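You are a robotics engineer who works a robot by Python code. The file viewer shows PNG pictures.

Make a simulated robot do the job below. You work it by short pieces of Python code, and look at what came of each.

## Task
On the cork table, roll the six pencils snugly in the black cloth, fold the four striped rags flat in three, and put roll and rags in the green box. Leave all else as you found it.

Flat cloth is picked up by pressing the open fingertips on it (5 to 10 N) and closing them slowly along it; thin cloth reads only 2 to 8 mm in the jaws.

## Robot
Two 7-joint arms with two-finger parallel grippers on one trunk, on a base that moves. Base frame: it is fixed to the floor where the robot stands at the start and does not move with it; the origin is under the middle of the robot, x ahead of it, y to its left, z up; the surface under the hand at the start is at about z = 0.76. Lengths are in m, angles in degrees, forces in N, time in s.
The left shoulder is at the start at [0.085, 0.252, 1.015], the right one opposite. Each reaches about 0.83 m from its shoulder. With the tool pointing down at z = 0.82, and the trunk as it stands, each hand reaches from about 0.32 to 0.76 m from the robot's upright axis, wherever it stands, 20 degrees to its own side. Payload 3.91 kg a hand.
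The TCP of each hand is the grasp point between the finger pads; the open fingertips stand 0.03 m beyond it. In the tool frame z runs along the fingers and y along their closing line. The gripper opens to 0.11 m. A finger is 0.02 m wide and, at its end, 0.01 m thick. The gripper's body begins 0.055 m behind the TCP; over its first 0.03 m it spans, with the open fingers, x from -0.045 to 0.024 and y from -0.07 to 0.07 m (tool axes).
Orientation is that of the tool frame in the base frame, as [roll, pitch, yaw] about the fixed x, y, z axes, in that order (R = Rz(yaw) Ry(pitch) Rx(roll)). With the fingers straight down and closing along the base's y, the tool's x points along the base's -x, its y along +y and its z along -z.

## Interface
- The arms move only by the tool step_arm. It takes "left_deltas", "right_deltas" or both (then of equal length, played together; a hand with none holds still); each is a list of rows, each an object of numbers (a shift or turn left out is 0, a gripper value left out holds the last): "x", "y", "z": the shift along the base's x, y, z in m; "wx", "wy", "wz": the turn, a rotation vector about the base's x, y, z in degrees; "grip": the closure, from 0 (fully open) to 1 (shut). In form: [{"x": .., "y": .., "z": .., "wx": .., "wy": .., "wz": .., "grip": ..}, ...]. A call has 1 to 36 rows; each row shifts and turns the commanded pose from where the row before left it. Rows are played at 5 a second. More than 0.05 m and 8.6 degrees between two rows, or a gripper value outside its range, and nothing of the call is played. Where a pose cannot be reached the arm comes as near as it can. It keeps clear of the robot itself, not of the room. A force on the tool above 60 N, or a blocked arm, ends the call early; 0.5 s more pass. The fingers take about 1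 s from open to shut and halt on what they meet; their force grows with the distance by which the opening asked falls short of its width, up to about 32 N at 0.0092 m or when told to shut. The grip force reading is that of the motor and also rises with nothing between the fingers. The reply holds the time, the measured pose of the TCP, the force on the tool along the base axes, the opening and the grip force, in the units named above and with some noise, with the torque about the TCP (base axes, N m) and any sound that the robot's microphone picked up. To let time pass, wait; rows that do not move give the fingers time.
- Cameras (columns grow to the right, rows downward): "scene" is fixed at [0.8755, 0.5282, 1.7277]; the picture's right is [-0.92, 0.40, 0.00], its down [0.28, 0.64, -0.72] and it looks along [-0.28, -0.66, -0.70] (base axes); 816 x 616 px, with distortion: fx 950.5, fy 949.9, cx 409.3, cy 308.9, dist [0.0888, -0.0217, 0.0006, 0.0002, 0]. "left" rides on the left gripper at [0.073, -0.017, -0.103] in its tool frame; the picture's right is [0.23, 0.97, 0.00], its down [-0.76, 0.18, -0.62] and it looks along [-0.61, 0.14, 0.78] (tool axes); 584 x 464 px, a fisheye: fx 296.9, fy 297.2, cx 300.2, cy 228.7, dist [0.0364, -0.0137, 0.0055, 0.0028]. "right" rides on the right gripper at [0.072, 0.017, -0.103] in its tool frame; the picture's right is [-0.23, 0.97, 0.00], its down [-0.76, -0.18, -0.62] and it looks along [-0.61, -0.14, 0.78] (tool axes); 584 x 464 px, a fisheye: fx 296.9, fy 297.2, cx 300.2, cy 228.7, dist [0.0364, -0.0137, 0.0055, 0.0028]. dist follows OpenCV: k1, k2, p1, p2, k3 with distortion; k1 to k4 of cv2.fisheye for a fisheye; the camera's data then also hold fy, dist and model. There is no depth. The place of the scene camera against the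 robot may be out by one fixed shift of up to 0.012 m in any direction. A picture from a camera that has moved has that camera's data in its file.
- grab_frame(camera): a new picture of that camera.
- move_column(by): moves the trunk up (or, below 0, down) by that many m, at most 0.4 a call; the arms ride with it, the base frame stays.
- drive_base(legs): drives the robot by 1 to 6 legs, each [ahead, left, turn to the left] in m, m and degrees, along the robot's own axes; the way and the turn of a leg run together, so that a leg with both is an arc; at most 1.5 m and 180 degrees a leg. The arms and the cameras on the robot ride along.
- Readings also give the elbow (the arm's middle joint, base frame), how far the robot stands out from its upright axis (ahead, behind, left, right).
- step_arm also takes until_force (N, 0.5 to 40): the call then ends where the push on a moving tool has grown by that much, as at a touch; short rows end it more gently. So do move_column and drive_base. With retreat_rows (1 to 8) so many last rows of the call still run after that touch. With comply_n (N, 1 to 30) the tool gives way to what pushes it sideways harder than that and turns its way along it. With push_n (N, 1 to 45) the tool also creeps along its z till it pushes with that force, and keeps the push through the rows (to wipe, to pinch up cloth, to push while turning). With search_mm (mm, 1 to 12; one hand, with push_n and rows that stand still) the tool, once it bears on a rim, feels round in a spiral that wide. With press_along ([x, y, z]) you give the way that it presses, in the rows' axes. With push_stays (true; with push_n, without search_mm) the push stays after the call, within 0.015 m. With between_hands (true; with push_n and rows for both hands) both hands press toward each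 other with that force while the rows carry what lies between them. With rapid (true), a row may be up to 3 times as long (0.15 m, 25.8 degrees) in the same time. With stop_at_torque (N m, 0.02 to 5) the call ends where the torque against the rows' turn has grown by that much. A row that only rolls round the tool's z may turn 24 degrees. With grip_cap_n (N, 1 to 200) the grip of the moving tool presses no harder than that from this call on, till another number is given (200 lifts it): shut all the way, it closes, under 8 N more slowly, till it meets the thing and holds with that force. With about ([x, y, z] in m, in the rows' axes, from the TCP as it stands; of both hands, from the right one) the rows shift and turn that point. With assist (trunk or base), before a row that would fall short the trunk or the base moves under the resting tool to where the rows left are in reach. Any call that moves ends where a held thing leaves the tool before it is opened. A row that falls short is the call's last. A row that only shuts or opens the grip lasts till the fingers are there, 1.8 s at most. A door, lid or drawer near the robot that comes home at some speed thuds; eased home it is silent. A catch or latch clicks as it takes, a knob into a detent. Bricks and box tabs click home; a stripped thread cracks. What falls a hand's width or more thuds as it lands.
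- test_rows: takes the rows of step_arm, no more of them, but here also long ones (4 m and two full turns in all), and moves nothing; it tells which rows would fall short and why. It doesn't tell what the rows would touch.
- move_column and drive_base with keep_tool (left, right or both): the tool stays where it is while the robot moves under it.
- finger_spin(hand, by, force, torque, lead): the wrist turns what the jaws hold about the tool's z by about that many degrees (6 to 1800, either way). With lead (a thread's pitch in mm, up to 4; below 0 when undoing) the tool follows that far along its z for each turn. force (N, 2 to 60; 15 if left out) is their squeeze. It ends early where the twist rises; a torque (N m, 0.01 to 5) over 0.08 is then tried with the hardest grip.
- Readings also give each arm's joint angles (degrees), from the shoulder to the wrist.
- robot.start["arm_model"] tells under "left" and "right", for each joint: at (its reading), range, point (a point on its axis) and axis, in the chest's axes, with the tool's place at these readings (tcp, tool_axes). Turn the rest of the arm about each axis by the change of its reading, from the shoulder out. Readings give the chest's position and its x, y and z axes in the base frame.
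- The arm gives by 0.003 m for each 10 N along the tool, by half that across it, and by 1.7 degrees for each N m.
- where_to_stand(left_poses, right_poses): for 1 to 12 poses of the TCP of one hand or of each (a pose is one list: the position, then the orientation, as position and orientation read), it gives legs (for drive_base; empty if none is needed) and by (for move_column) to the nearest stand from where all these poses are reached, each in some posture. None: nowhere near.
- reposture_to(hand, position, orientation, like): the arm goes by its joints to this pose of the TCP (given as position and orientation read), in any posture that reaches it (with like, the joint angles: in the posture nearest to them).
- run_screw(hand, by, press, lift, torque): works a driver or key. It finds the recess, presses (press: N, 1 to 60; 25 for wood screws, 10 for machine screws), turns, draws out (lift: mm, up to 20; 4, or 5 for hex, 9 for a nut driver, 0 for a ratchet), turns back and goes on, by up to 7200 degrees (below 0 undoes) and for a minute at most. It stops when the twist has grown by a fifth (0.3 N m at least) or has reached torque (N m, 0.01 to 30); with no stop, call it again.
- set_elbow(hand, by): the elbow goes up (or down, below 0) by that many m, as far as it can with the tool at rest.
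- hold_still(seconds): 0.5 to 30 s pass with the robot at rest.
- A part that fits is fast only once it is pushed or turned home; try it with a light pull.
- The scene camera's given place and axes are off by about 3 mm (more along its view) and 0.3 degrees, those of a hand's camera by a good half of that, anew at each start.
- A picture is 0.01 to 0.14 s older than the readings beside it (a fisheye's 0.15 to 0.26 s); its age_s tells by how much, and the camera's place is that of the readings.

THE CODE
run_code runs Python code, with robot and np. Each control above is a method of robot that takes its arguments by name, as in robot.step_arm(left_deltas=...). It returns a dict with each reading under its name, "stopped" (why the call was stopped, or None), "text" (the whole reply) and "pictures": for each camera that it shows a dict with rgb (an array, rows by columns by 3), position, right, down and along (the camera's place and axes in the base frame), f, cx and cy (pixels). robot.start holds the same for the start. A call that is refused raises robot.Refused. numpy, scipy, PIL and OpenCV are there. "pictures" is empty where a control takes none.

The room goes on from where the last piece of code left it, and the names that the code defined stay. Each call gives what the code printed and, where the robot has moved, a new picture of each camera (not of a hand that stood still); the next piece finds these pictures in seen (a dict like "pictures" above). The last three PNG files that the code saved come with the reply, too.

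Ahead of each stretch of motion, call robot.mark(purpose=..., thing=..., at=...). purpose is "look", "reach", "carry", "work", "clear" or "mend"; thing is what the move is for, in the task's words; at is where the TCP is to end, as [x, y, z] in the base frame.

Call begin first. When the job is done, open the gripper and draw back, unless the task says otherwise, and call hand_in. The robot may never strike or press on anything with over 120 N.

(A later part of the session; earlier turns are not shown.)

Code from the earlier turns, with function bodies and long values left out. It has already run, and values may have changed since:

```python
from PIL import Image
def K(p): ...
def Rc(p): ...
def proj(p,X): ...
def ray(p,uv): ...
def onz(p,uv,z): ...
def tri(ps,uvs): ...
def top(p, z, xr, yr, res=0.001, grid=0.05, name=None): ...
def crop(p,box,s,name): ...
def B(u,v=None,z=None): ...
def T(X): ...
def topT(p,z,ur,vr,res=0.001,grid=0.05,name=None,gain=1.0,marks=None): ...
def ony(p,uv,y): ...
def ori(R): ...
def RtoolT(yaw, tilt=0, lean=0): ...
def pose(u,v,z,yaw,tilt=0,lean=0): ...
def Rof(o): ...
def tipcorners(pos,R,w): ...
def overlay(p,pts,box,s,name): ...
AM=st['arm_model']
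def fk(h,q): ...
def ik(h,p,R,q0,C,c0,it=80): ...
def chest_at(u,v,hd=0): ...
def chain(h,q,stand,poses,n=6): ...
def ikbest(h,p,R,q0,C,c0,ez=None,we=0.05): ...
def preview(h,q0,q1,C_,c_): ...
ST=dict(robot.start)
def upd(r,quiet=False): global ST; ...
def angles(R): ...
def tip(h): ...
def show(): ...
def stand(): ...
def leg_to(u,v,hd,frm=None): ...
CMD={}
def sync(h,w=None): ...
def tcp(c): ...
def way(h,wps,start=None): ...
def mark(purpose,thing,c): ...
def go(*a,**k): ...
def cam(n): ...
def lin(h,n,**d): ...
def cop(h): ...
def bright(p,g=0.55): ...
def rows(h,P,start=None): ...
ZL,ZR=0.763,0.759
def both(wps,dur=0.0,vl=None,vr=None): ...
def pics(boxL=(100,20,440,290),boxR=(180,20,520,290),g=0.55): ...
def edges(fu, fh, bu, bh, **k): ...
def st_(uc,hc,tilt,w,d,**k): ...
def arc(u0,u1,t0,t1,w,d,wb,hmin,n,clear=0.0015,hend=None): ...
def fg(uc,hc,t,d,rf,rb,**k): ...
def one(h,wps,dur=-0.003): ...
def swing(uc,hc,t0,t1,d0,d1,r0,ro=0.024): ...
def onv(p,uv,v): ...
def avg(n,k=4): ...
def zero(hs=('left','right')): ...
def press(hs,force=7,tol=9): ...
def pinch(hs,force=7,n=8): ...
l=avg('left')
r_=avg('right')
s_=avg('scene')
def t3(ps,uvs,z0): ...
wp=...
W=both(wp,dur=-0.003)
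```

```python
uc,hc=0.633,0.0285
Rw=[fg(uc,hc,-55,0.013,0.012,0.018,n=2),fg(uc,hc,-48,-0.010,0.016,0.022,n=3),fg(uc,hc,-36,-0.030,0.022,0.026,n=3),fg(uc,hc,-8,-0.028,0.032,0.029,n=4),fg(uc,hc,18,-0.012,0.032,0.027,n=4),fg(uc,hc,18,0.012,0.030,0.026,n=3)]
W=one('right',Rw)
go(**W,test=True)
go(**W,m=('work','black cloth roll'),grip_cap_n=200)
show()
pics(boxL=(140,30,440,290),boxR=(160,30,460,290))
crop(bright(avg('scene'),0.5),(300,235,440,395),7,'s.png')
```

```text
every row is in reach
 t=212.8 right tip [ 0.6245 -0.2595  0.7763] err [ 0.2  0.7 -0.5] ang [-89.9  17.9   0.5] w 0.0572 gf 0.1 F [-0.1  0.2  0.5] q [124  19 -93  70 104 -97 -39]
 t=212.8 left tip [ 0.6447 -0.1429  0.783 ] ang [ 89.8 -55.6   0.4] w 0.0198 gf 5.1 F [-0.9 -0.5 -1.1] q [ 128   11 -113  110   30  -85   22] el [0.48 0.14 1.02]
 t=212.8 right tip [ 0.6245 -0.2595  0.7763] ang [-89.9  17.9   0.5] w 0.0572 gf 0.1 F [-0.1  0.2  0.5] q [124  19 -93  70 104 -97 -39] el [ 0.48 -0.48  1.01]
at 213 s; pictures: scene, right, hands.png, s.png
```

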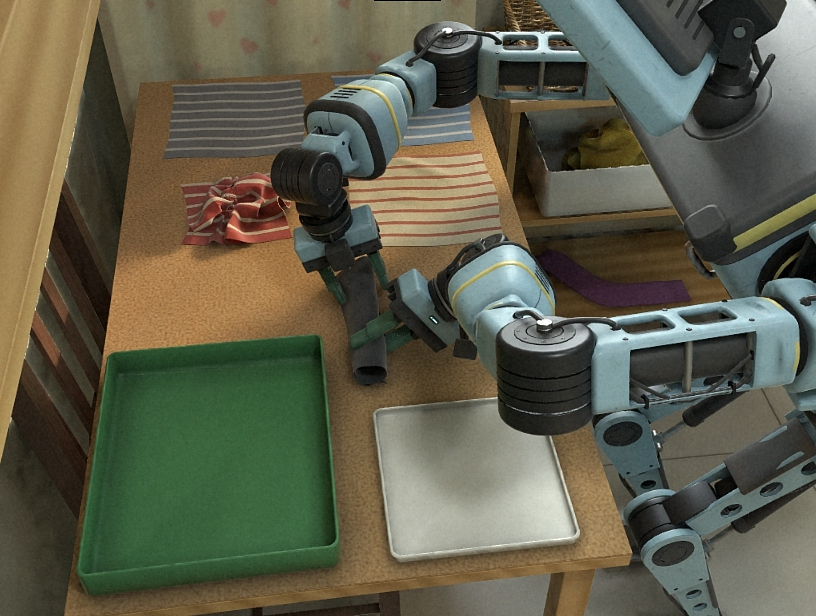

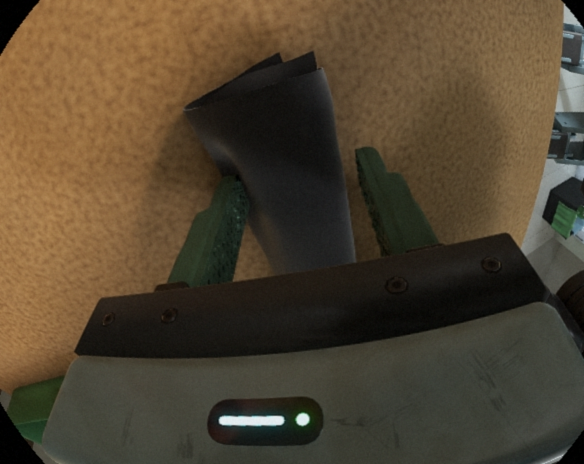

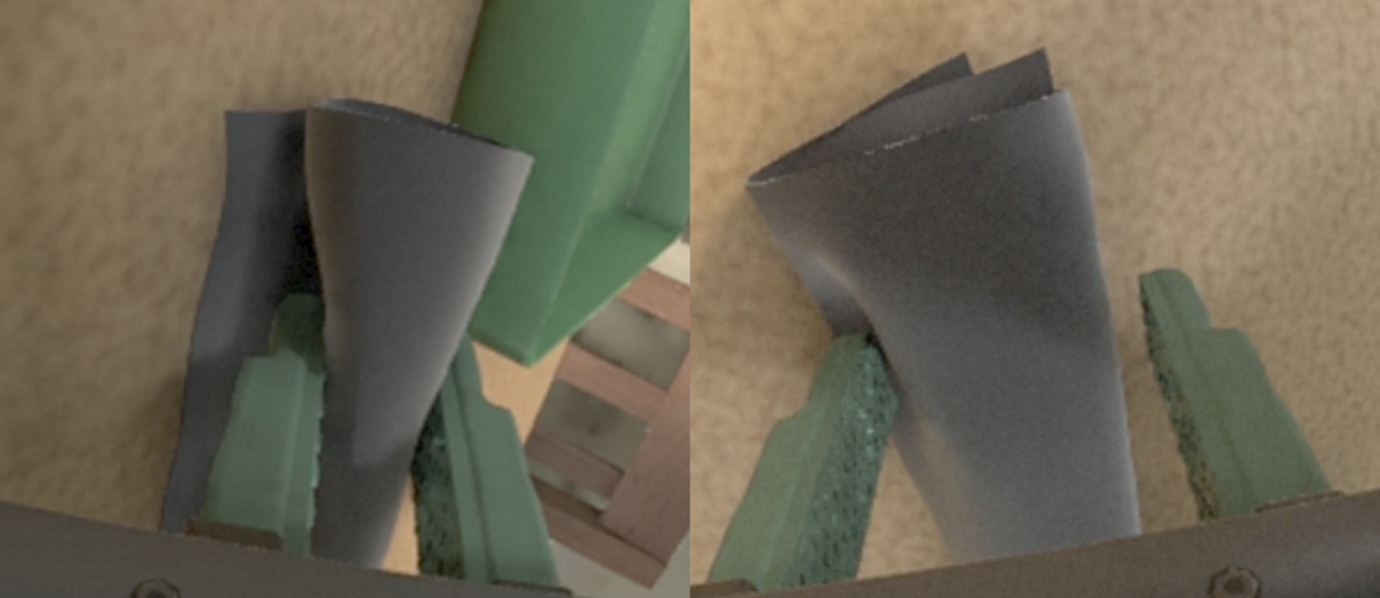

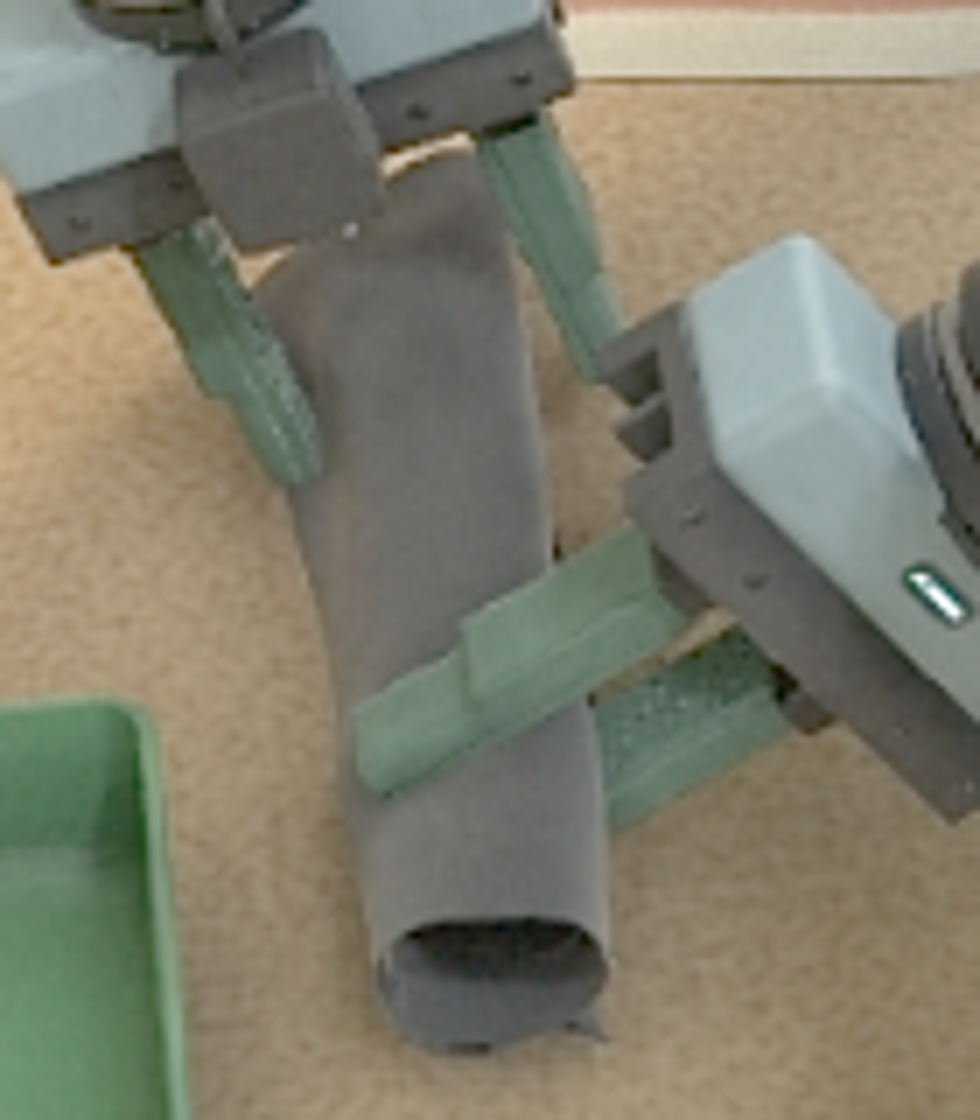

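```python
Rw=[fg(uc,hc,18,0.011,0.025,0.023,n=2),fg(uc,hc,18,0.011,0.020,0.020,n=2),dict(n=1)]
go(**one('right',Rw),m=('work','black cloth roll'))
Rw=[fg(uc,hc,18,0.011,0.016,0.016,n=4),dict(n=1)]
Lw=[fg(uc,hc,-55,0.014,0.0115,0.0165,n=4),dict(n=1)]
go(**one('right',Rw),**one('left',Lw),grip_cap_n=8)
pics(boxL=(140,30,440,290),boxR=(160,30,460,290))
crop(bright(avg('scene'),0.5),(300,235,440,395),7,'s.png')
```

```text
t=224.5 right tip [ 0.6263 -0.2604  0.7766] err [-0.3 -0.2 -0.5] ang [-89.9  17.9   0.2] w 0.0403 gf 0.6 F [0.2 0.2 0.4] q [124  19 -94  69 104 -97 -39]
 t=230.6 left tip [ 0.6452 -0.143   0.7855] err [-0.7  0.7 -0.1] ang [ 89.8 -55.6   0.4] w 0.0268 gf 0.1 F [-1.1 -0.3 -0.5] q [ 128   11 -112  110   31  -85   22]
 t=230.6 right tip [ 0.6265 -0.2605  0.7767] err [-0.1 -0.3 -0.4] ang [-89.9  17.9   0.1] w 0.0304 gf 0.3 F [0.3 0.3 0.3] q [124  19 -94  69 104 -97 -39]
at 231 s; pictures: scene, right, left, hands.png, s.png
```

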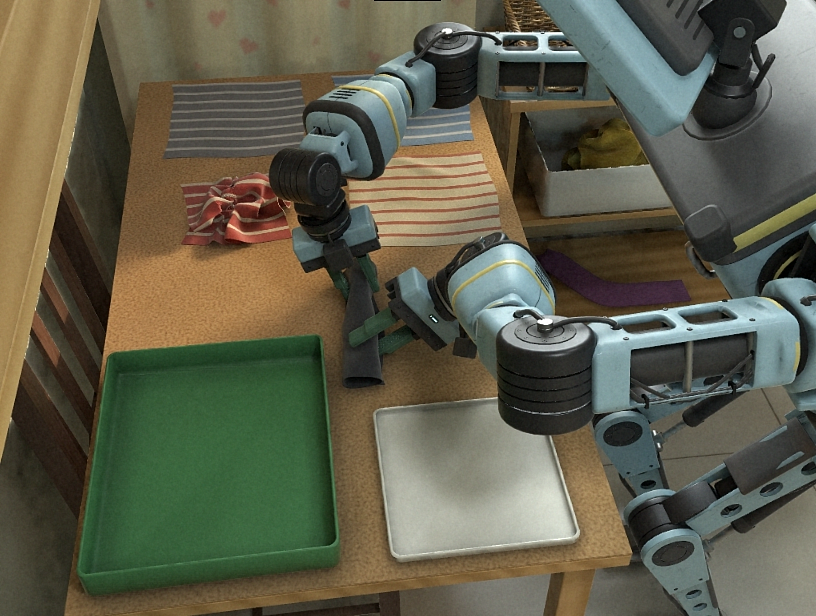

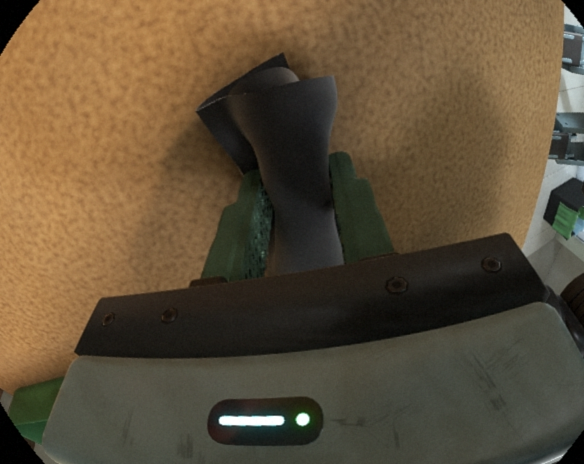

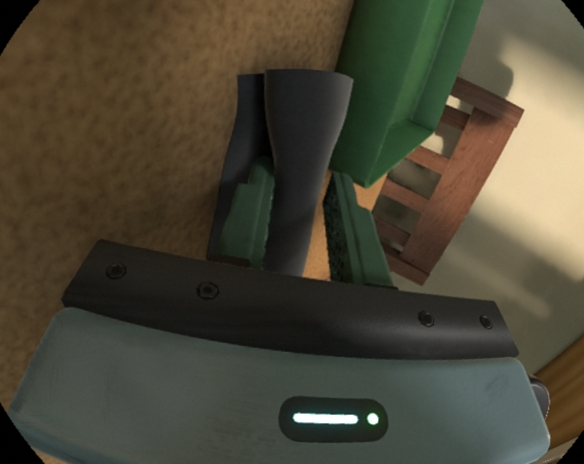

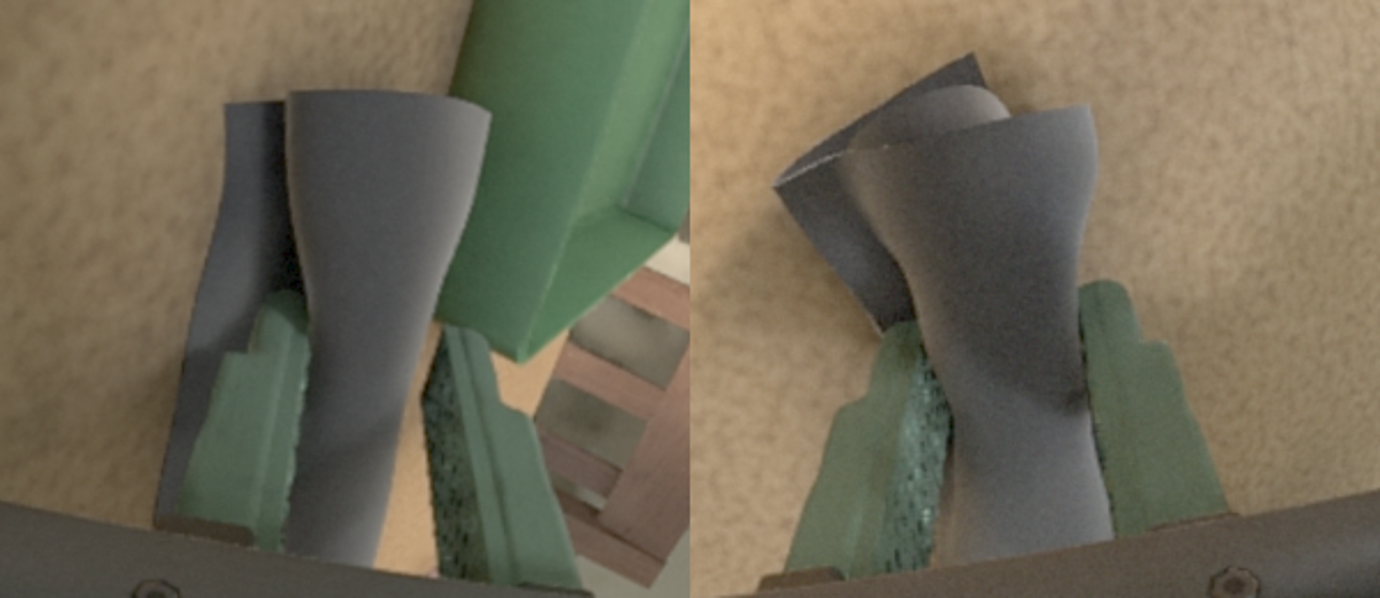

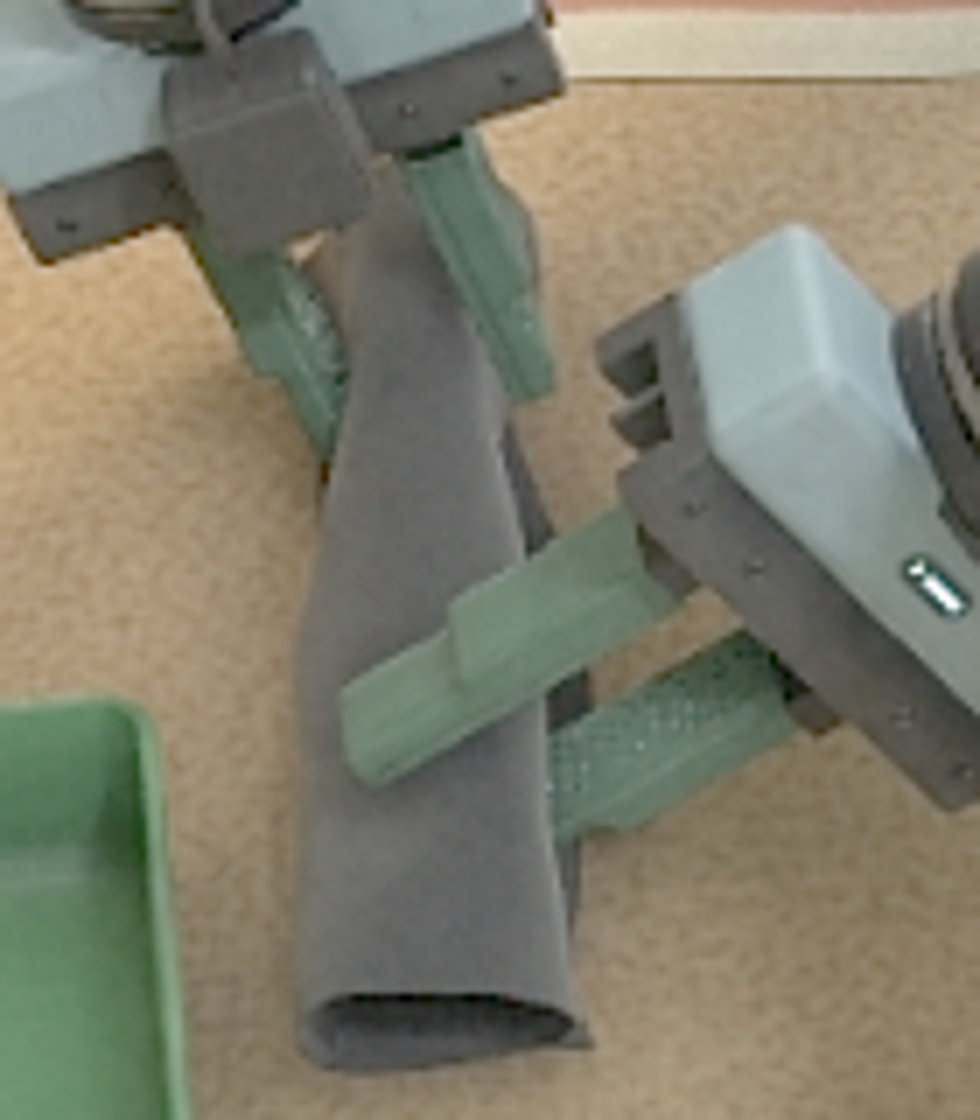

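```python
Lw=[fg(uc,hc-0.001,-52,-0.008,0.014,0.022,n=3),fg(uc,hc,-40,-0.030,0.022,0.028,n=3),fg(uc,hc,-15,-0.030,0.032,0.034,n=4),fg(uc+0.004,hc,0,-0.018,0.034,0.036,n=3)]
Rw=[dict(n=6),fg(uc,0.024,8,0.013,0.016,0.016,n=4),fg(uc,0.020,2,0.015,0.016,0.016,n=3)]
go(**one('left',Lw),**one('right',Rw),m=('work','black cloth roll'),grip_cap_n=200)
topT(avg('left'),ZL+0.012,(0.56,0.72),(-0.26,-0.06),0.00025,grid=0.01,name='t1.png',gain=1.9)
topT(avg('right'),ZR+0.015,(0.56,0.72),(-0.35,-0.15),0.00025,grid=0.01,name='t2.png',gain=1.9)
crop(bright(avg('scene'),0.5),(310,300,430,395),9,'s.png')
```

```text
t=233.7 left tip [ 0.6371 -0.1433  0.8096] err [-0.9  0.4  0.1] ang [89.9 -0.2  0.3] w 0.0697 gf 0.1 F [-0.3 -0.2  0.2] q [127   8 -92  74  92 -90 -25]
 t=233.7 right tip [ 0.6295 -0.2599  0.7647] err [0.  0.2 0.7] ang [-89.7   2.    0.4] w 0.0304 gf 0.3 F [0.  0.  0.5] q [125  26 -96  87  93 -85 -29]
at 234 s; pictures: scene, right, left, t1.png, t2.png, s.png
```

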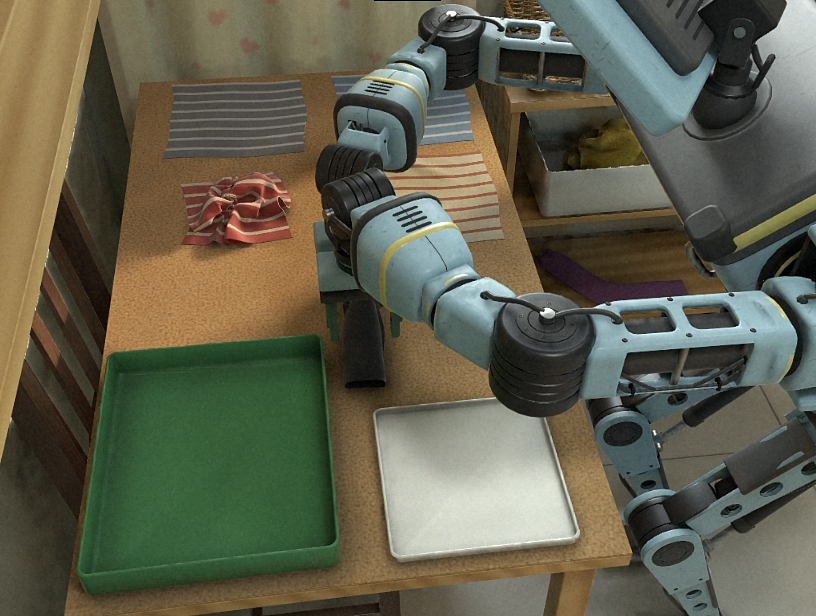

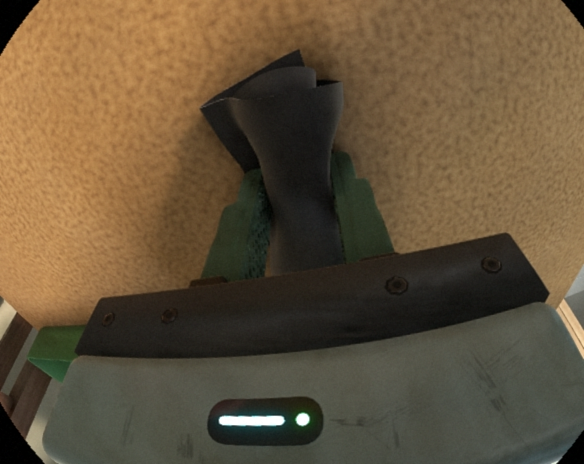

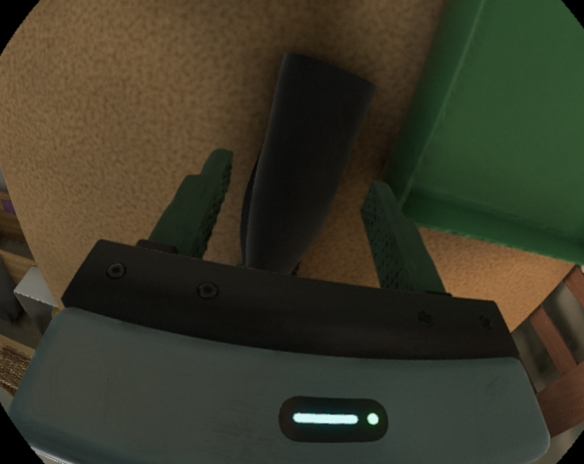

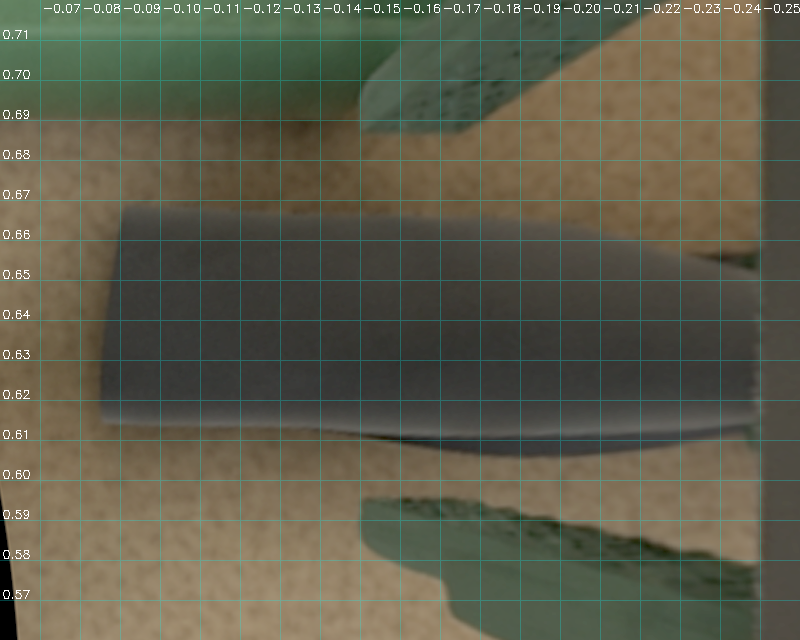

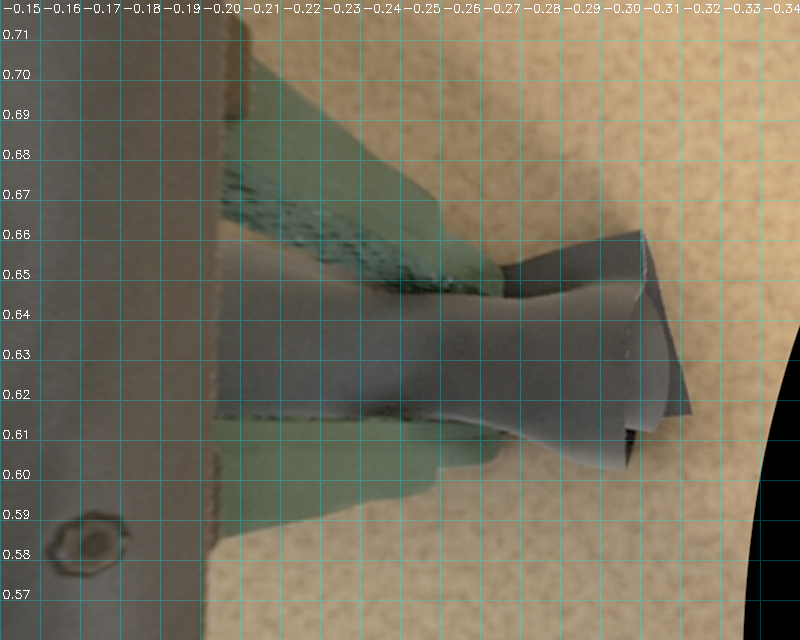

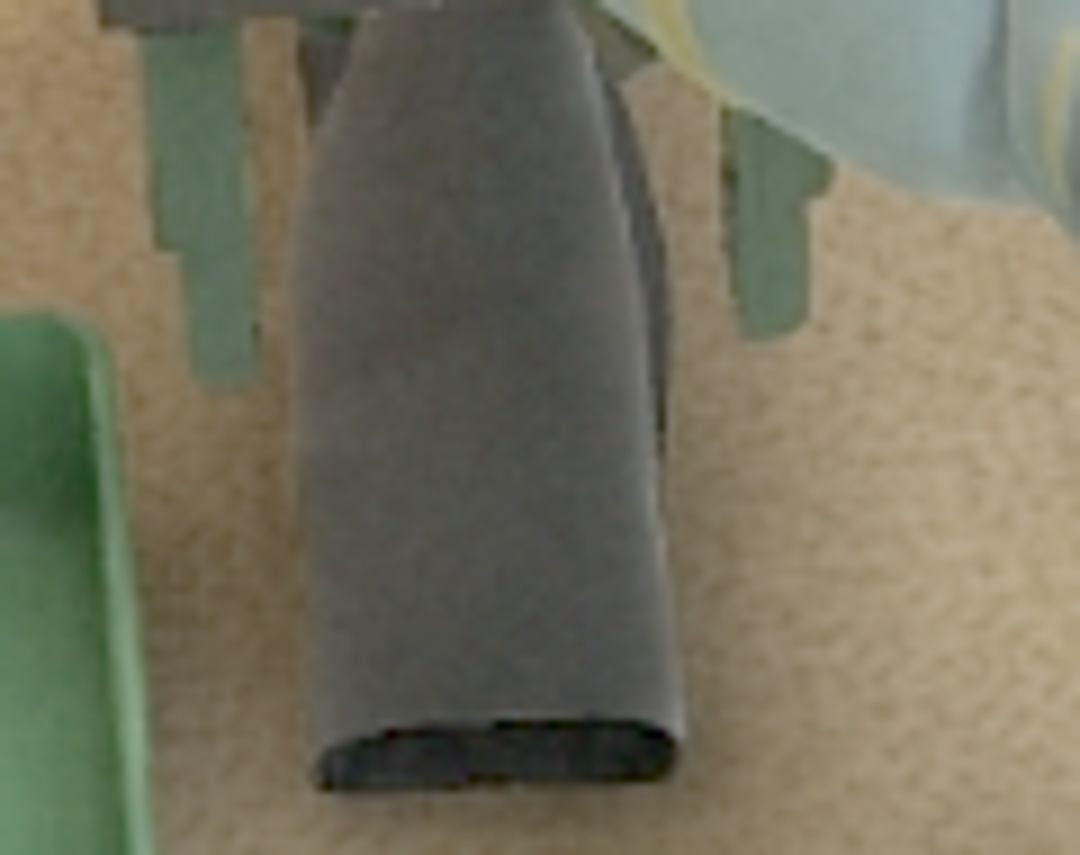

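```python
print(CMD)
ps=avg('scene')
topT(ps,0.765,(0.33,1.03),(-0.97,0.25),0.001,grid=0.05,name='top.png')
pics(None,None)
```

```text
{'left': array([ 0.638     , -0.14369527,  0.8095    , 90.        , -0.6       ,  0.5       ,  0.07      ]), 'right': array([  0.62947651,  -0.26017576,   0.76400914, -89.89999771,   1.9       ,   0.09930171,   0.032     ])}
at 234 s; pictures: top.png
```

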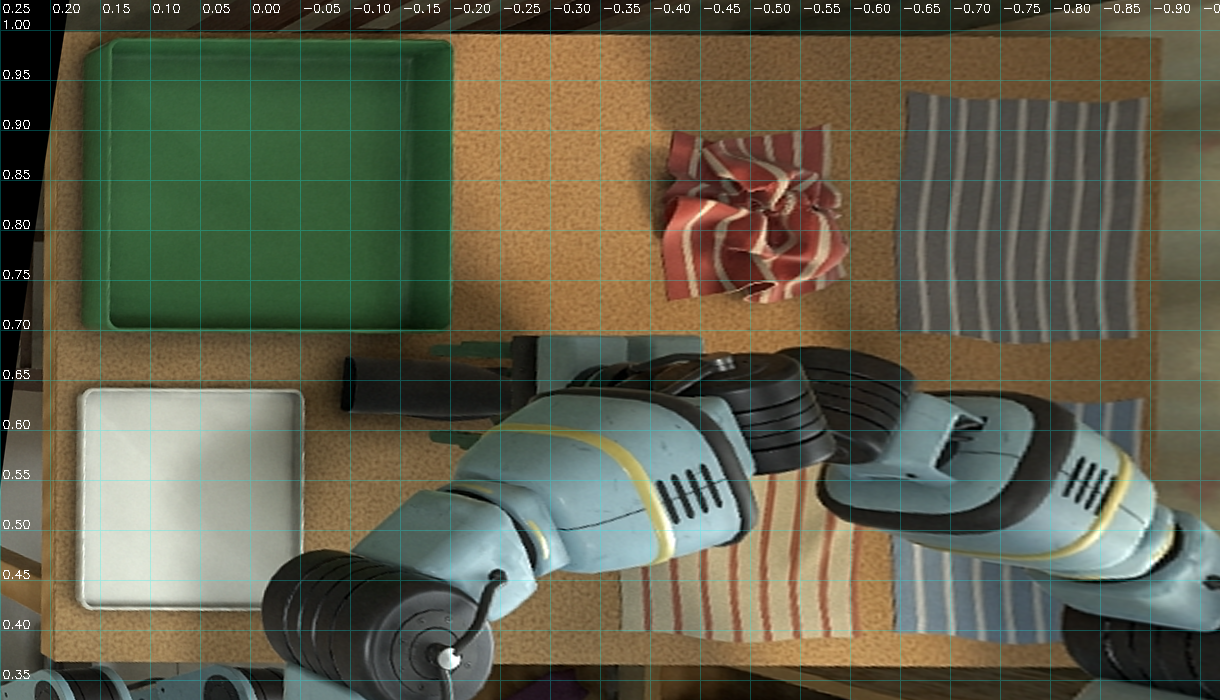

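```python
pics()
show()
crop(ps,(330,150,620,400),4,'c.png')
```

```text
 t=233.7 left tip [ 0.6371 -0.1433  0.8096] ang [89.9 -0.2  0.3] w 0.0697 gf 0.1 F [-0.3 -0.2  0.2] q [127   8 -92  74  92 -90 -25] el [0.48 0.12 1.03]
 t=233.7 right tip [ 0.6295 -0.2599  0.7647] ang [-89.7   2.    0.4] w 0.0304 gf 0.3 F [0.  0.  0.5] q [125  26 -96  87  93 -85 -29] el [ 0.47 -0.52  1.02]
at 234 s; pictures: hands.png, c.png
```

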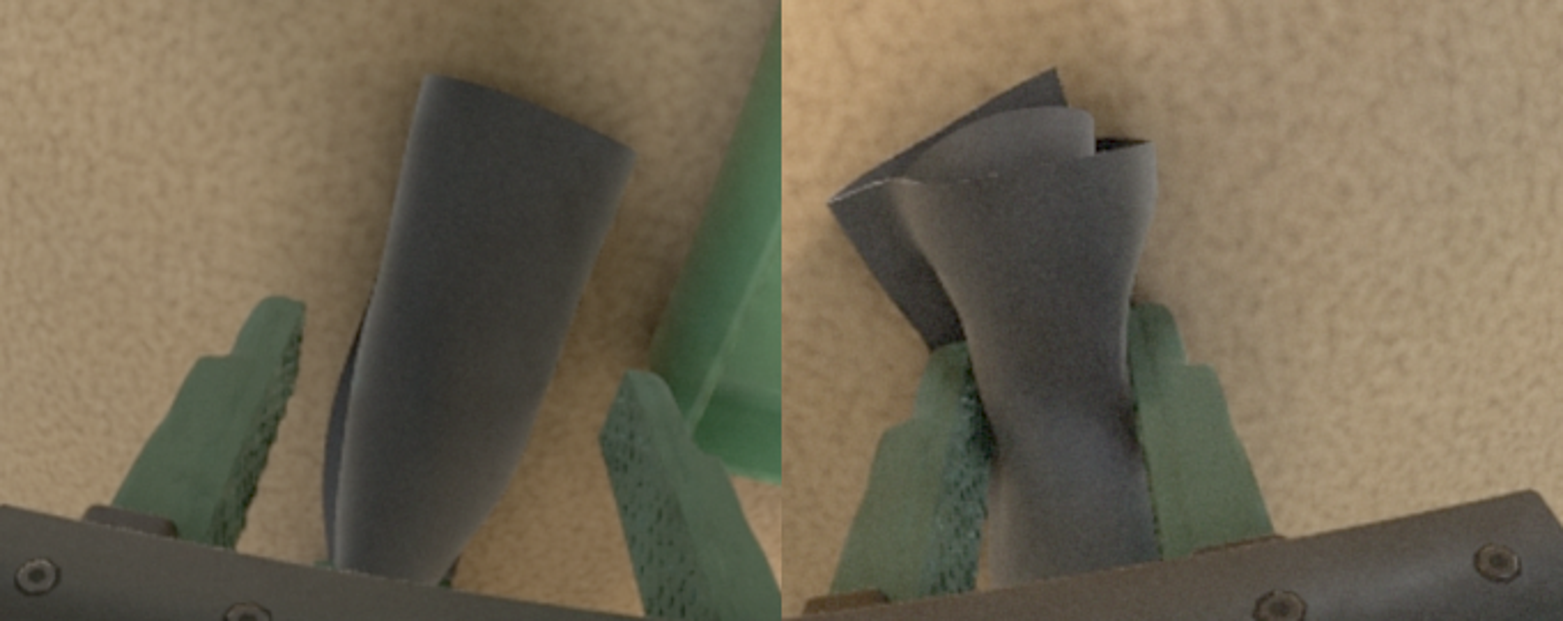

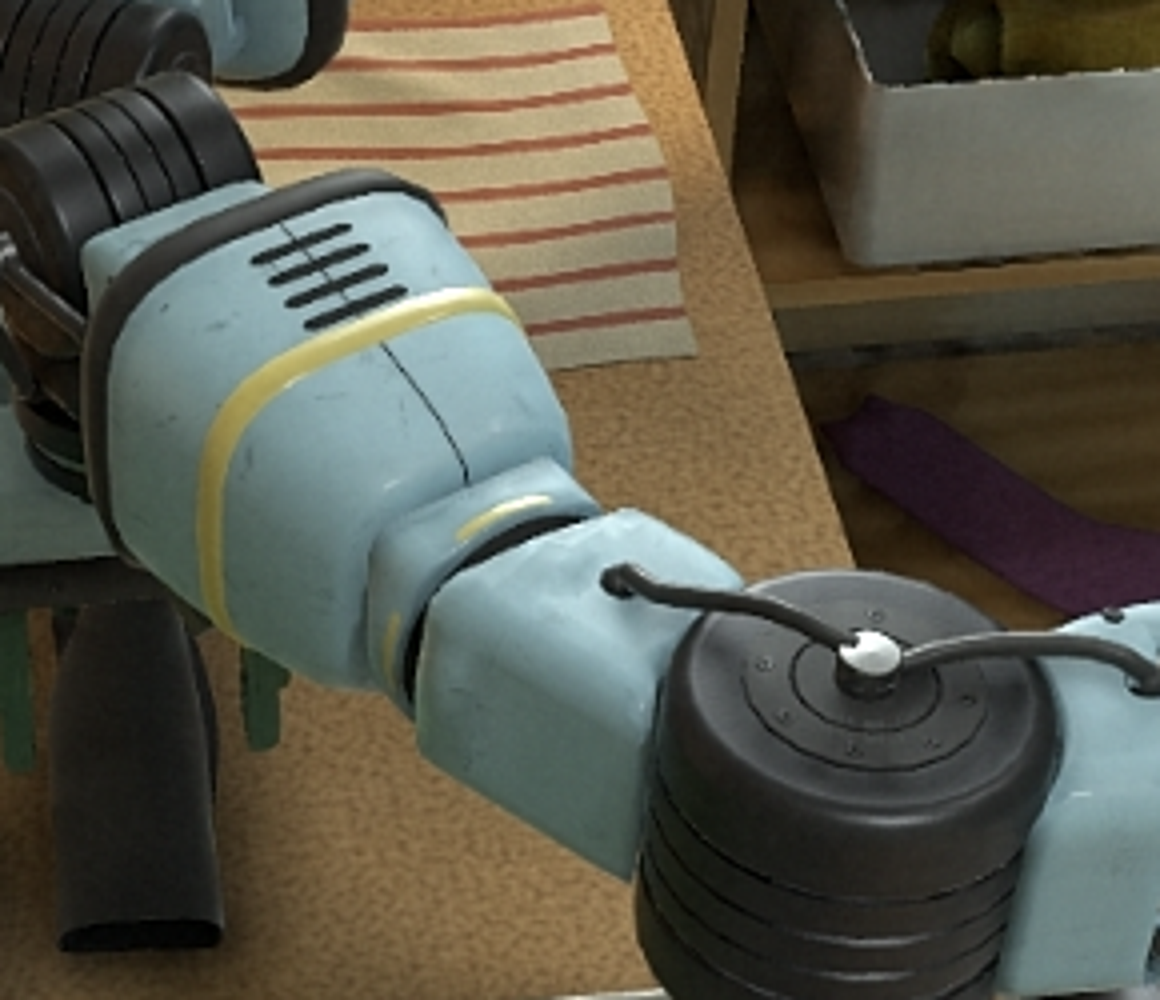

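```python
Image.fromarray(bright(ps,0.8)['rgb']).resize((1632,1232),Image.BICUBIC).save('scene.png')
Image.fromarray(bright(avg('right'),0.7)['rgb']).resize((1168,928),Image.BICUBIC).save('r.png')
print({k:v for k,v in ST.items() if 'stands' in k or 'chest' in k or 'trunk' in k})
```

```text
{'trunk travel left (down, up)': [-0.275, 0.239], 'stands out': [0.63, 0.32, 0.33, 0.44], 'chest position': [0.0861, -0.1806, 1.0276], 'chest axes': [[0.7915, -0.2162, -0.5716], [0.2635, 0.9647, -0.0001], [0.5514, -0.1506, 0.8205]]}
at 234 s; pictures: scene.png, r.png
```

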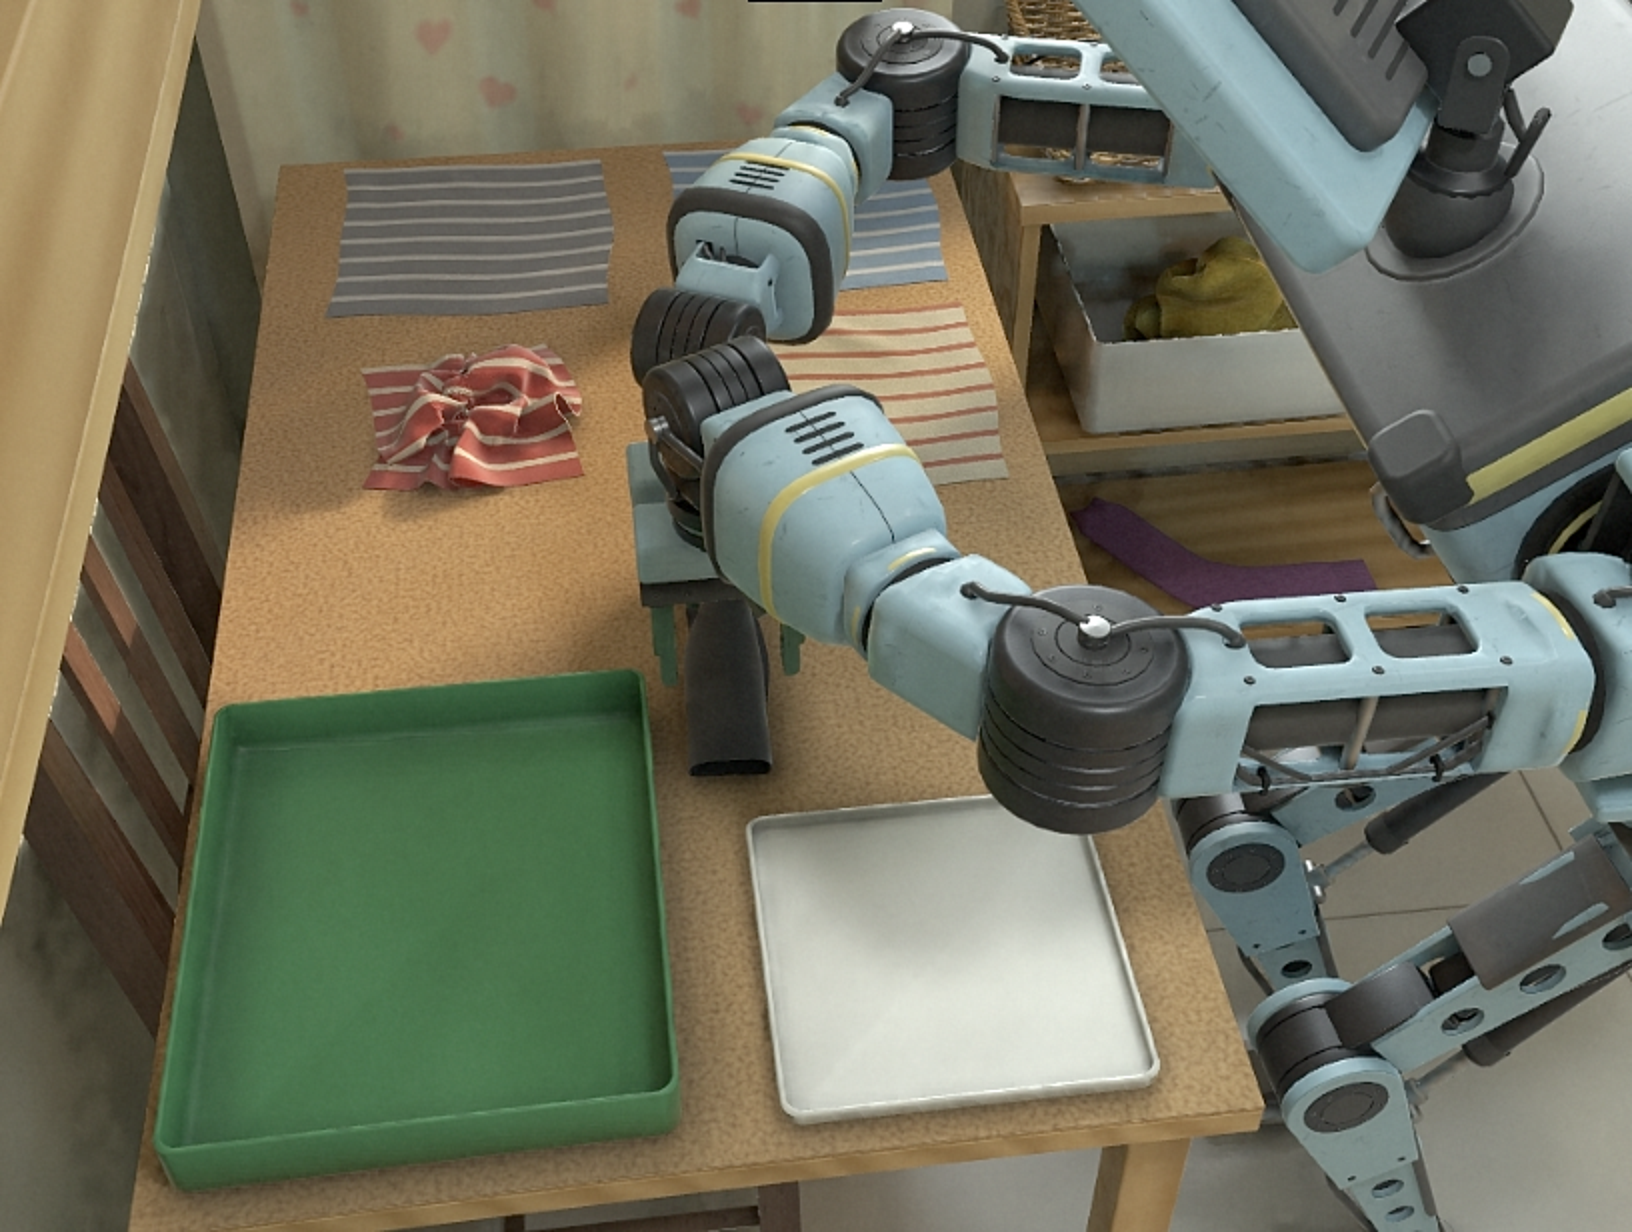

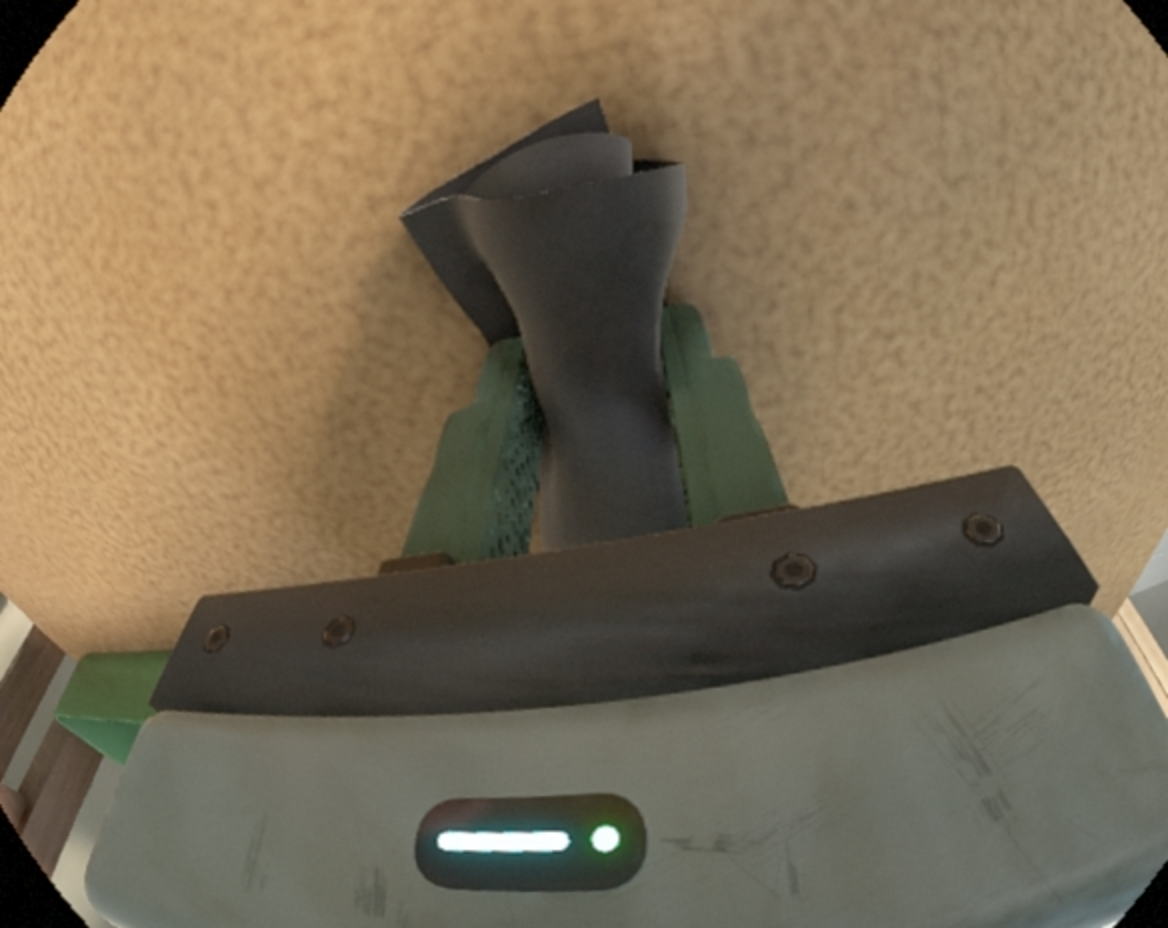

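```python
P0=robot.start['pictures']
print(P0.keys())
a=np.concatenate([bright(P0['left'],0.7)['rgb'],bright(P0['right'],0.7)['rgb']],1)
Image.fromarray(a).resize((int(a.shape[1]*1.5),int(a.shape[0]*1.5)),Image.BICUBIC).save('s0.png')
Image.fromarray(bright(P0['scene'],0.7)['rgb']).resize((1632,1232),Image.BICUBIC).save('s1.png')
for k in P0: print(k,T(P0[k]['position']))
print(AM['left']['range'],AM['right']['range'])
```

```text
dict_keys(['scene', 'right', 'left'])
scene [0.69860343 0.7466249  1.7277    ]
right [ 0.37337933 -0.25257913  1.1128    ]
left [0.34898329 0.08815181 1.1003    ]
[[-66.0, 170.0], [-23.0, 147.0], [-147.0, 147.0], [2.0, 144.0], [-164.0, 164.0], [-115.0, 115.0], [-172.0, 172.0]] [[-66.0, 170.0], [-23.0, 147.0], [-147.0, 147.0], [2.0, 144.0], [-164.0, 164.0], [-115.0, 115.0], [-172.0, 172.0]]
at 234 s; pictures: s0.png, s1.png
```

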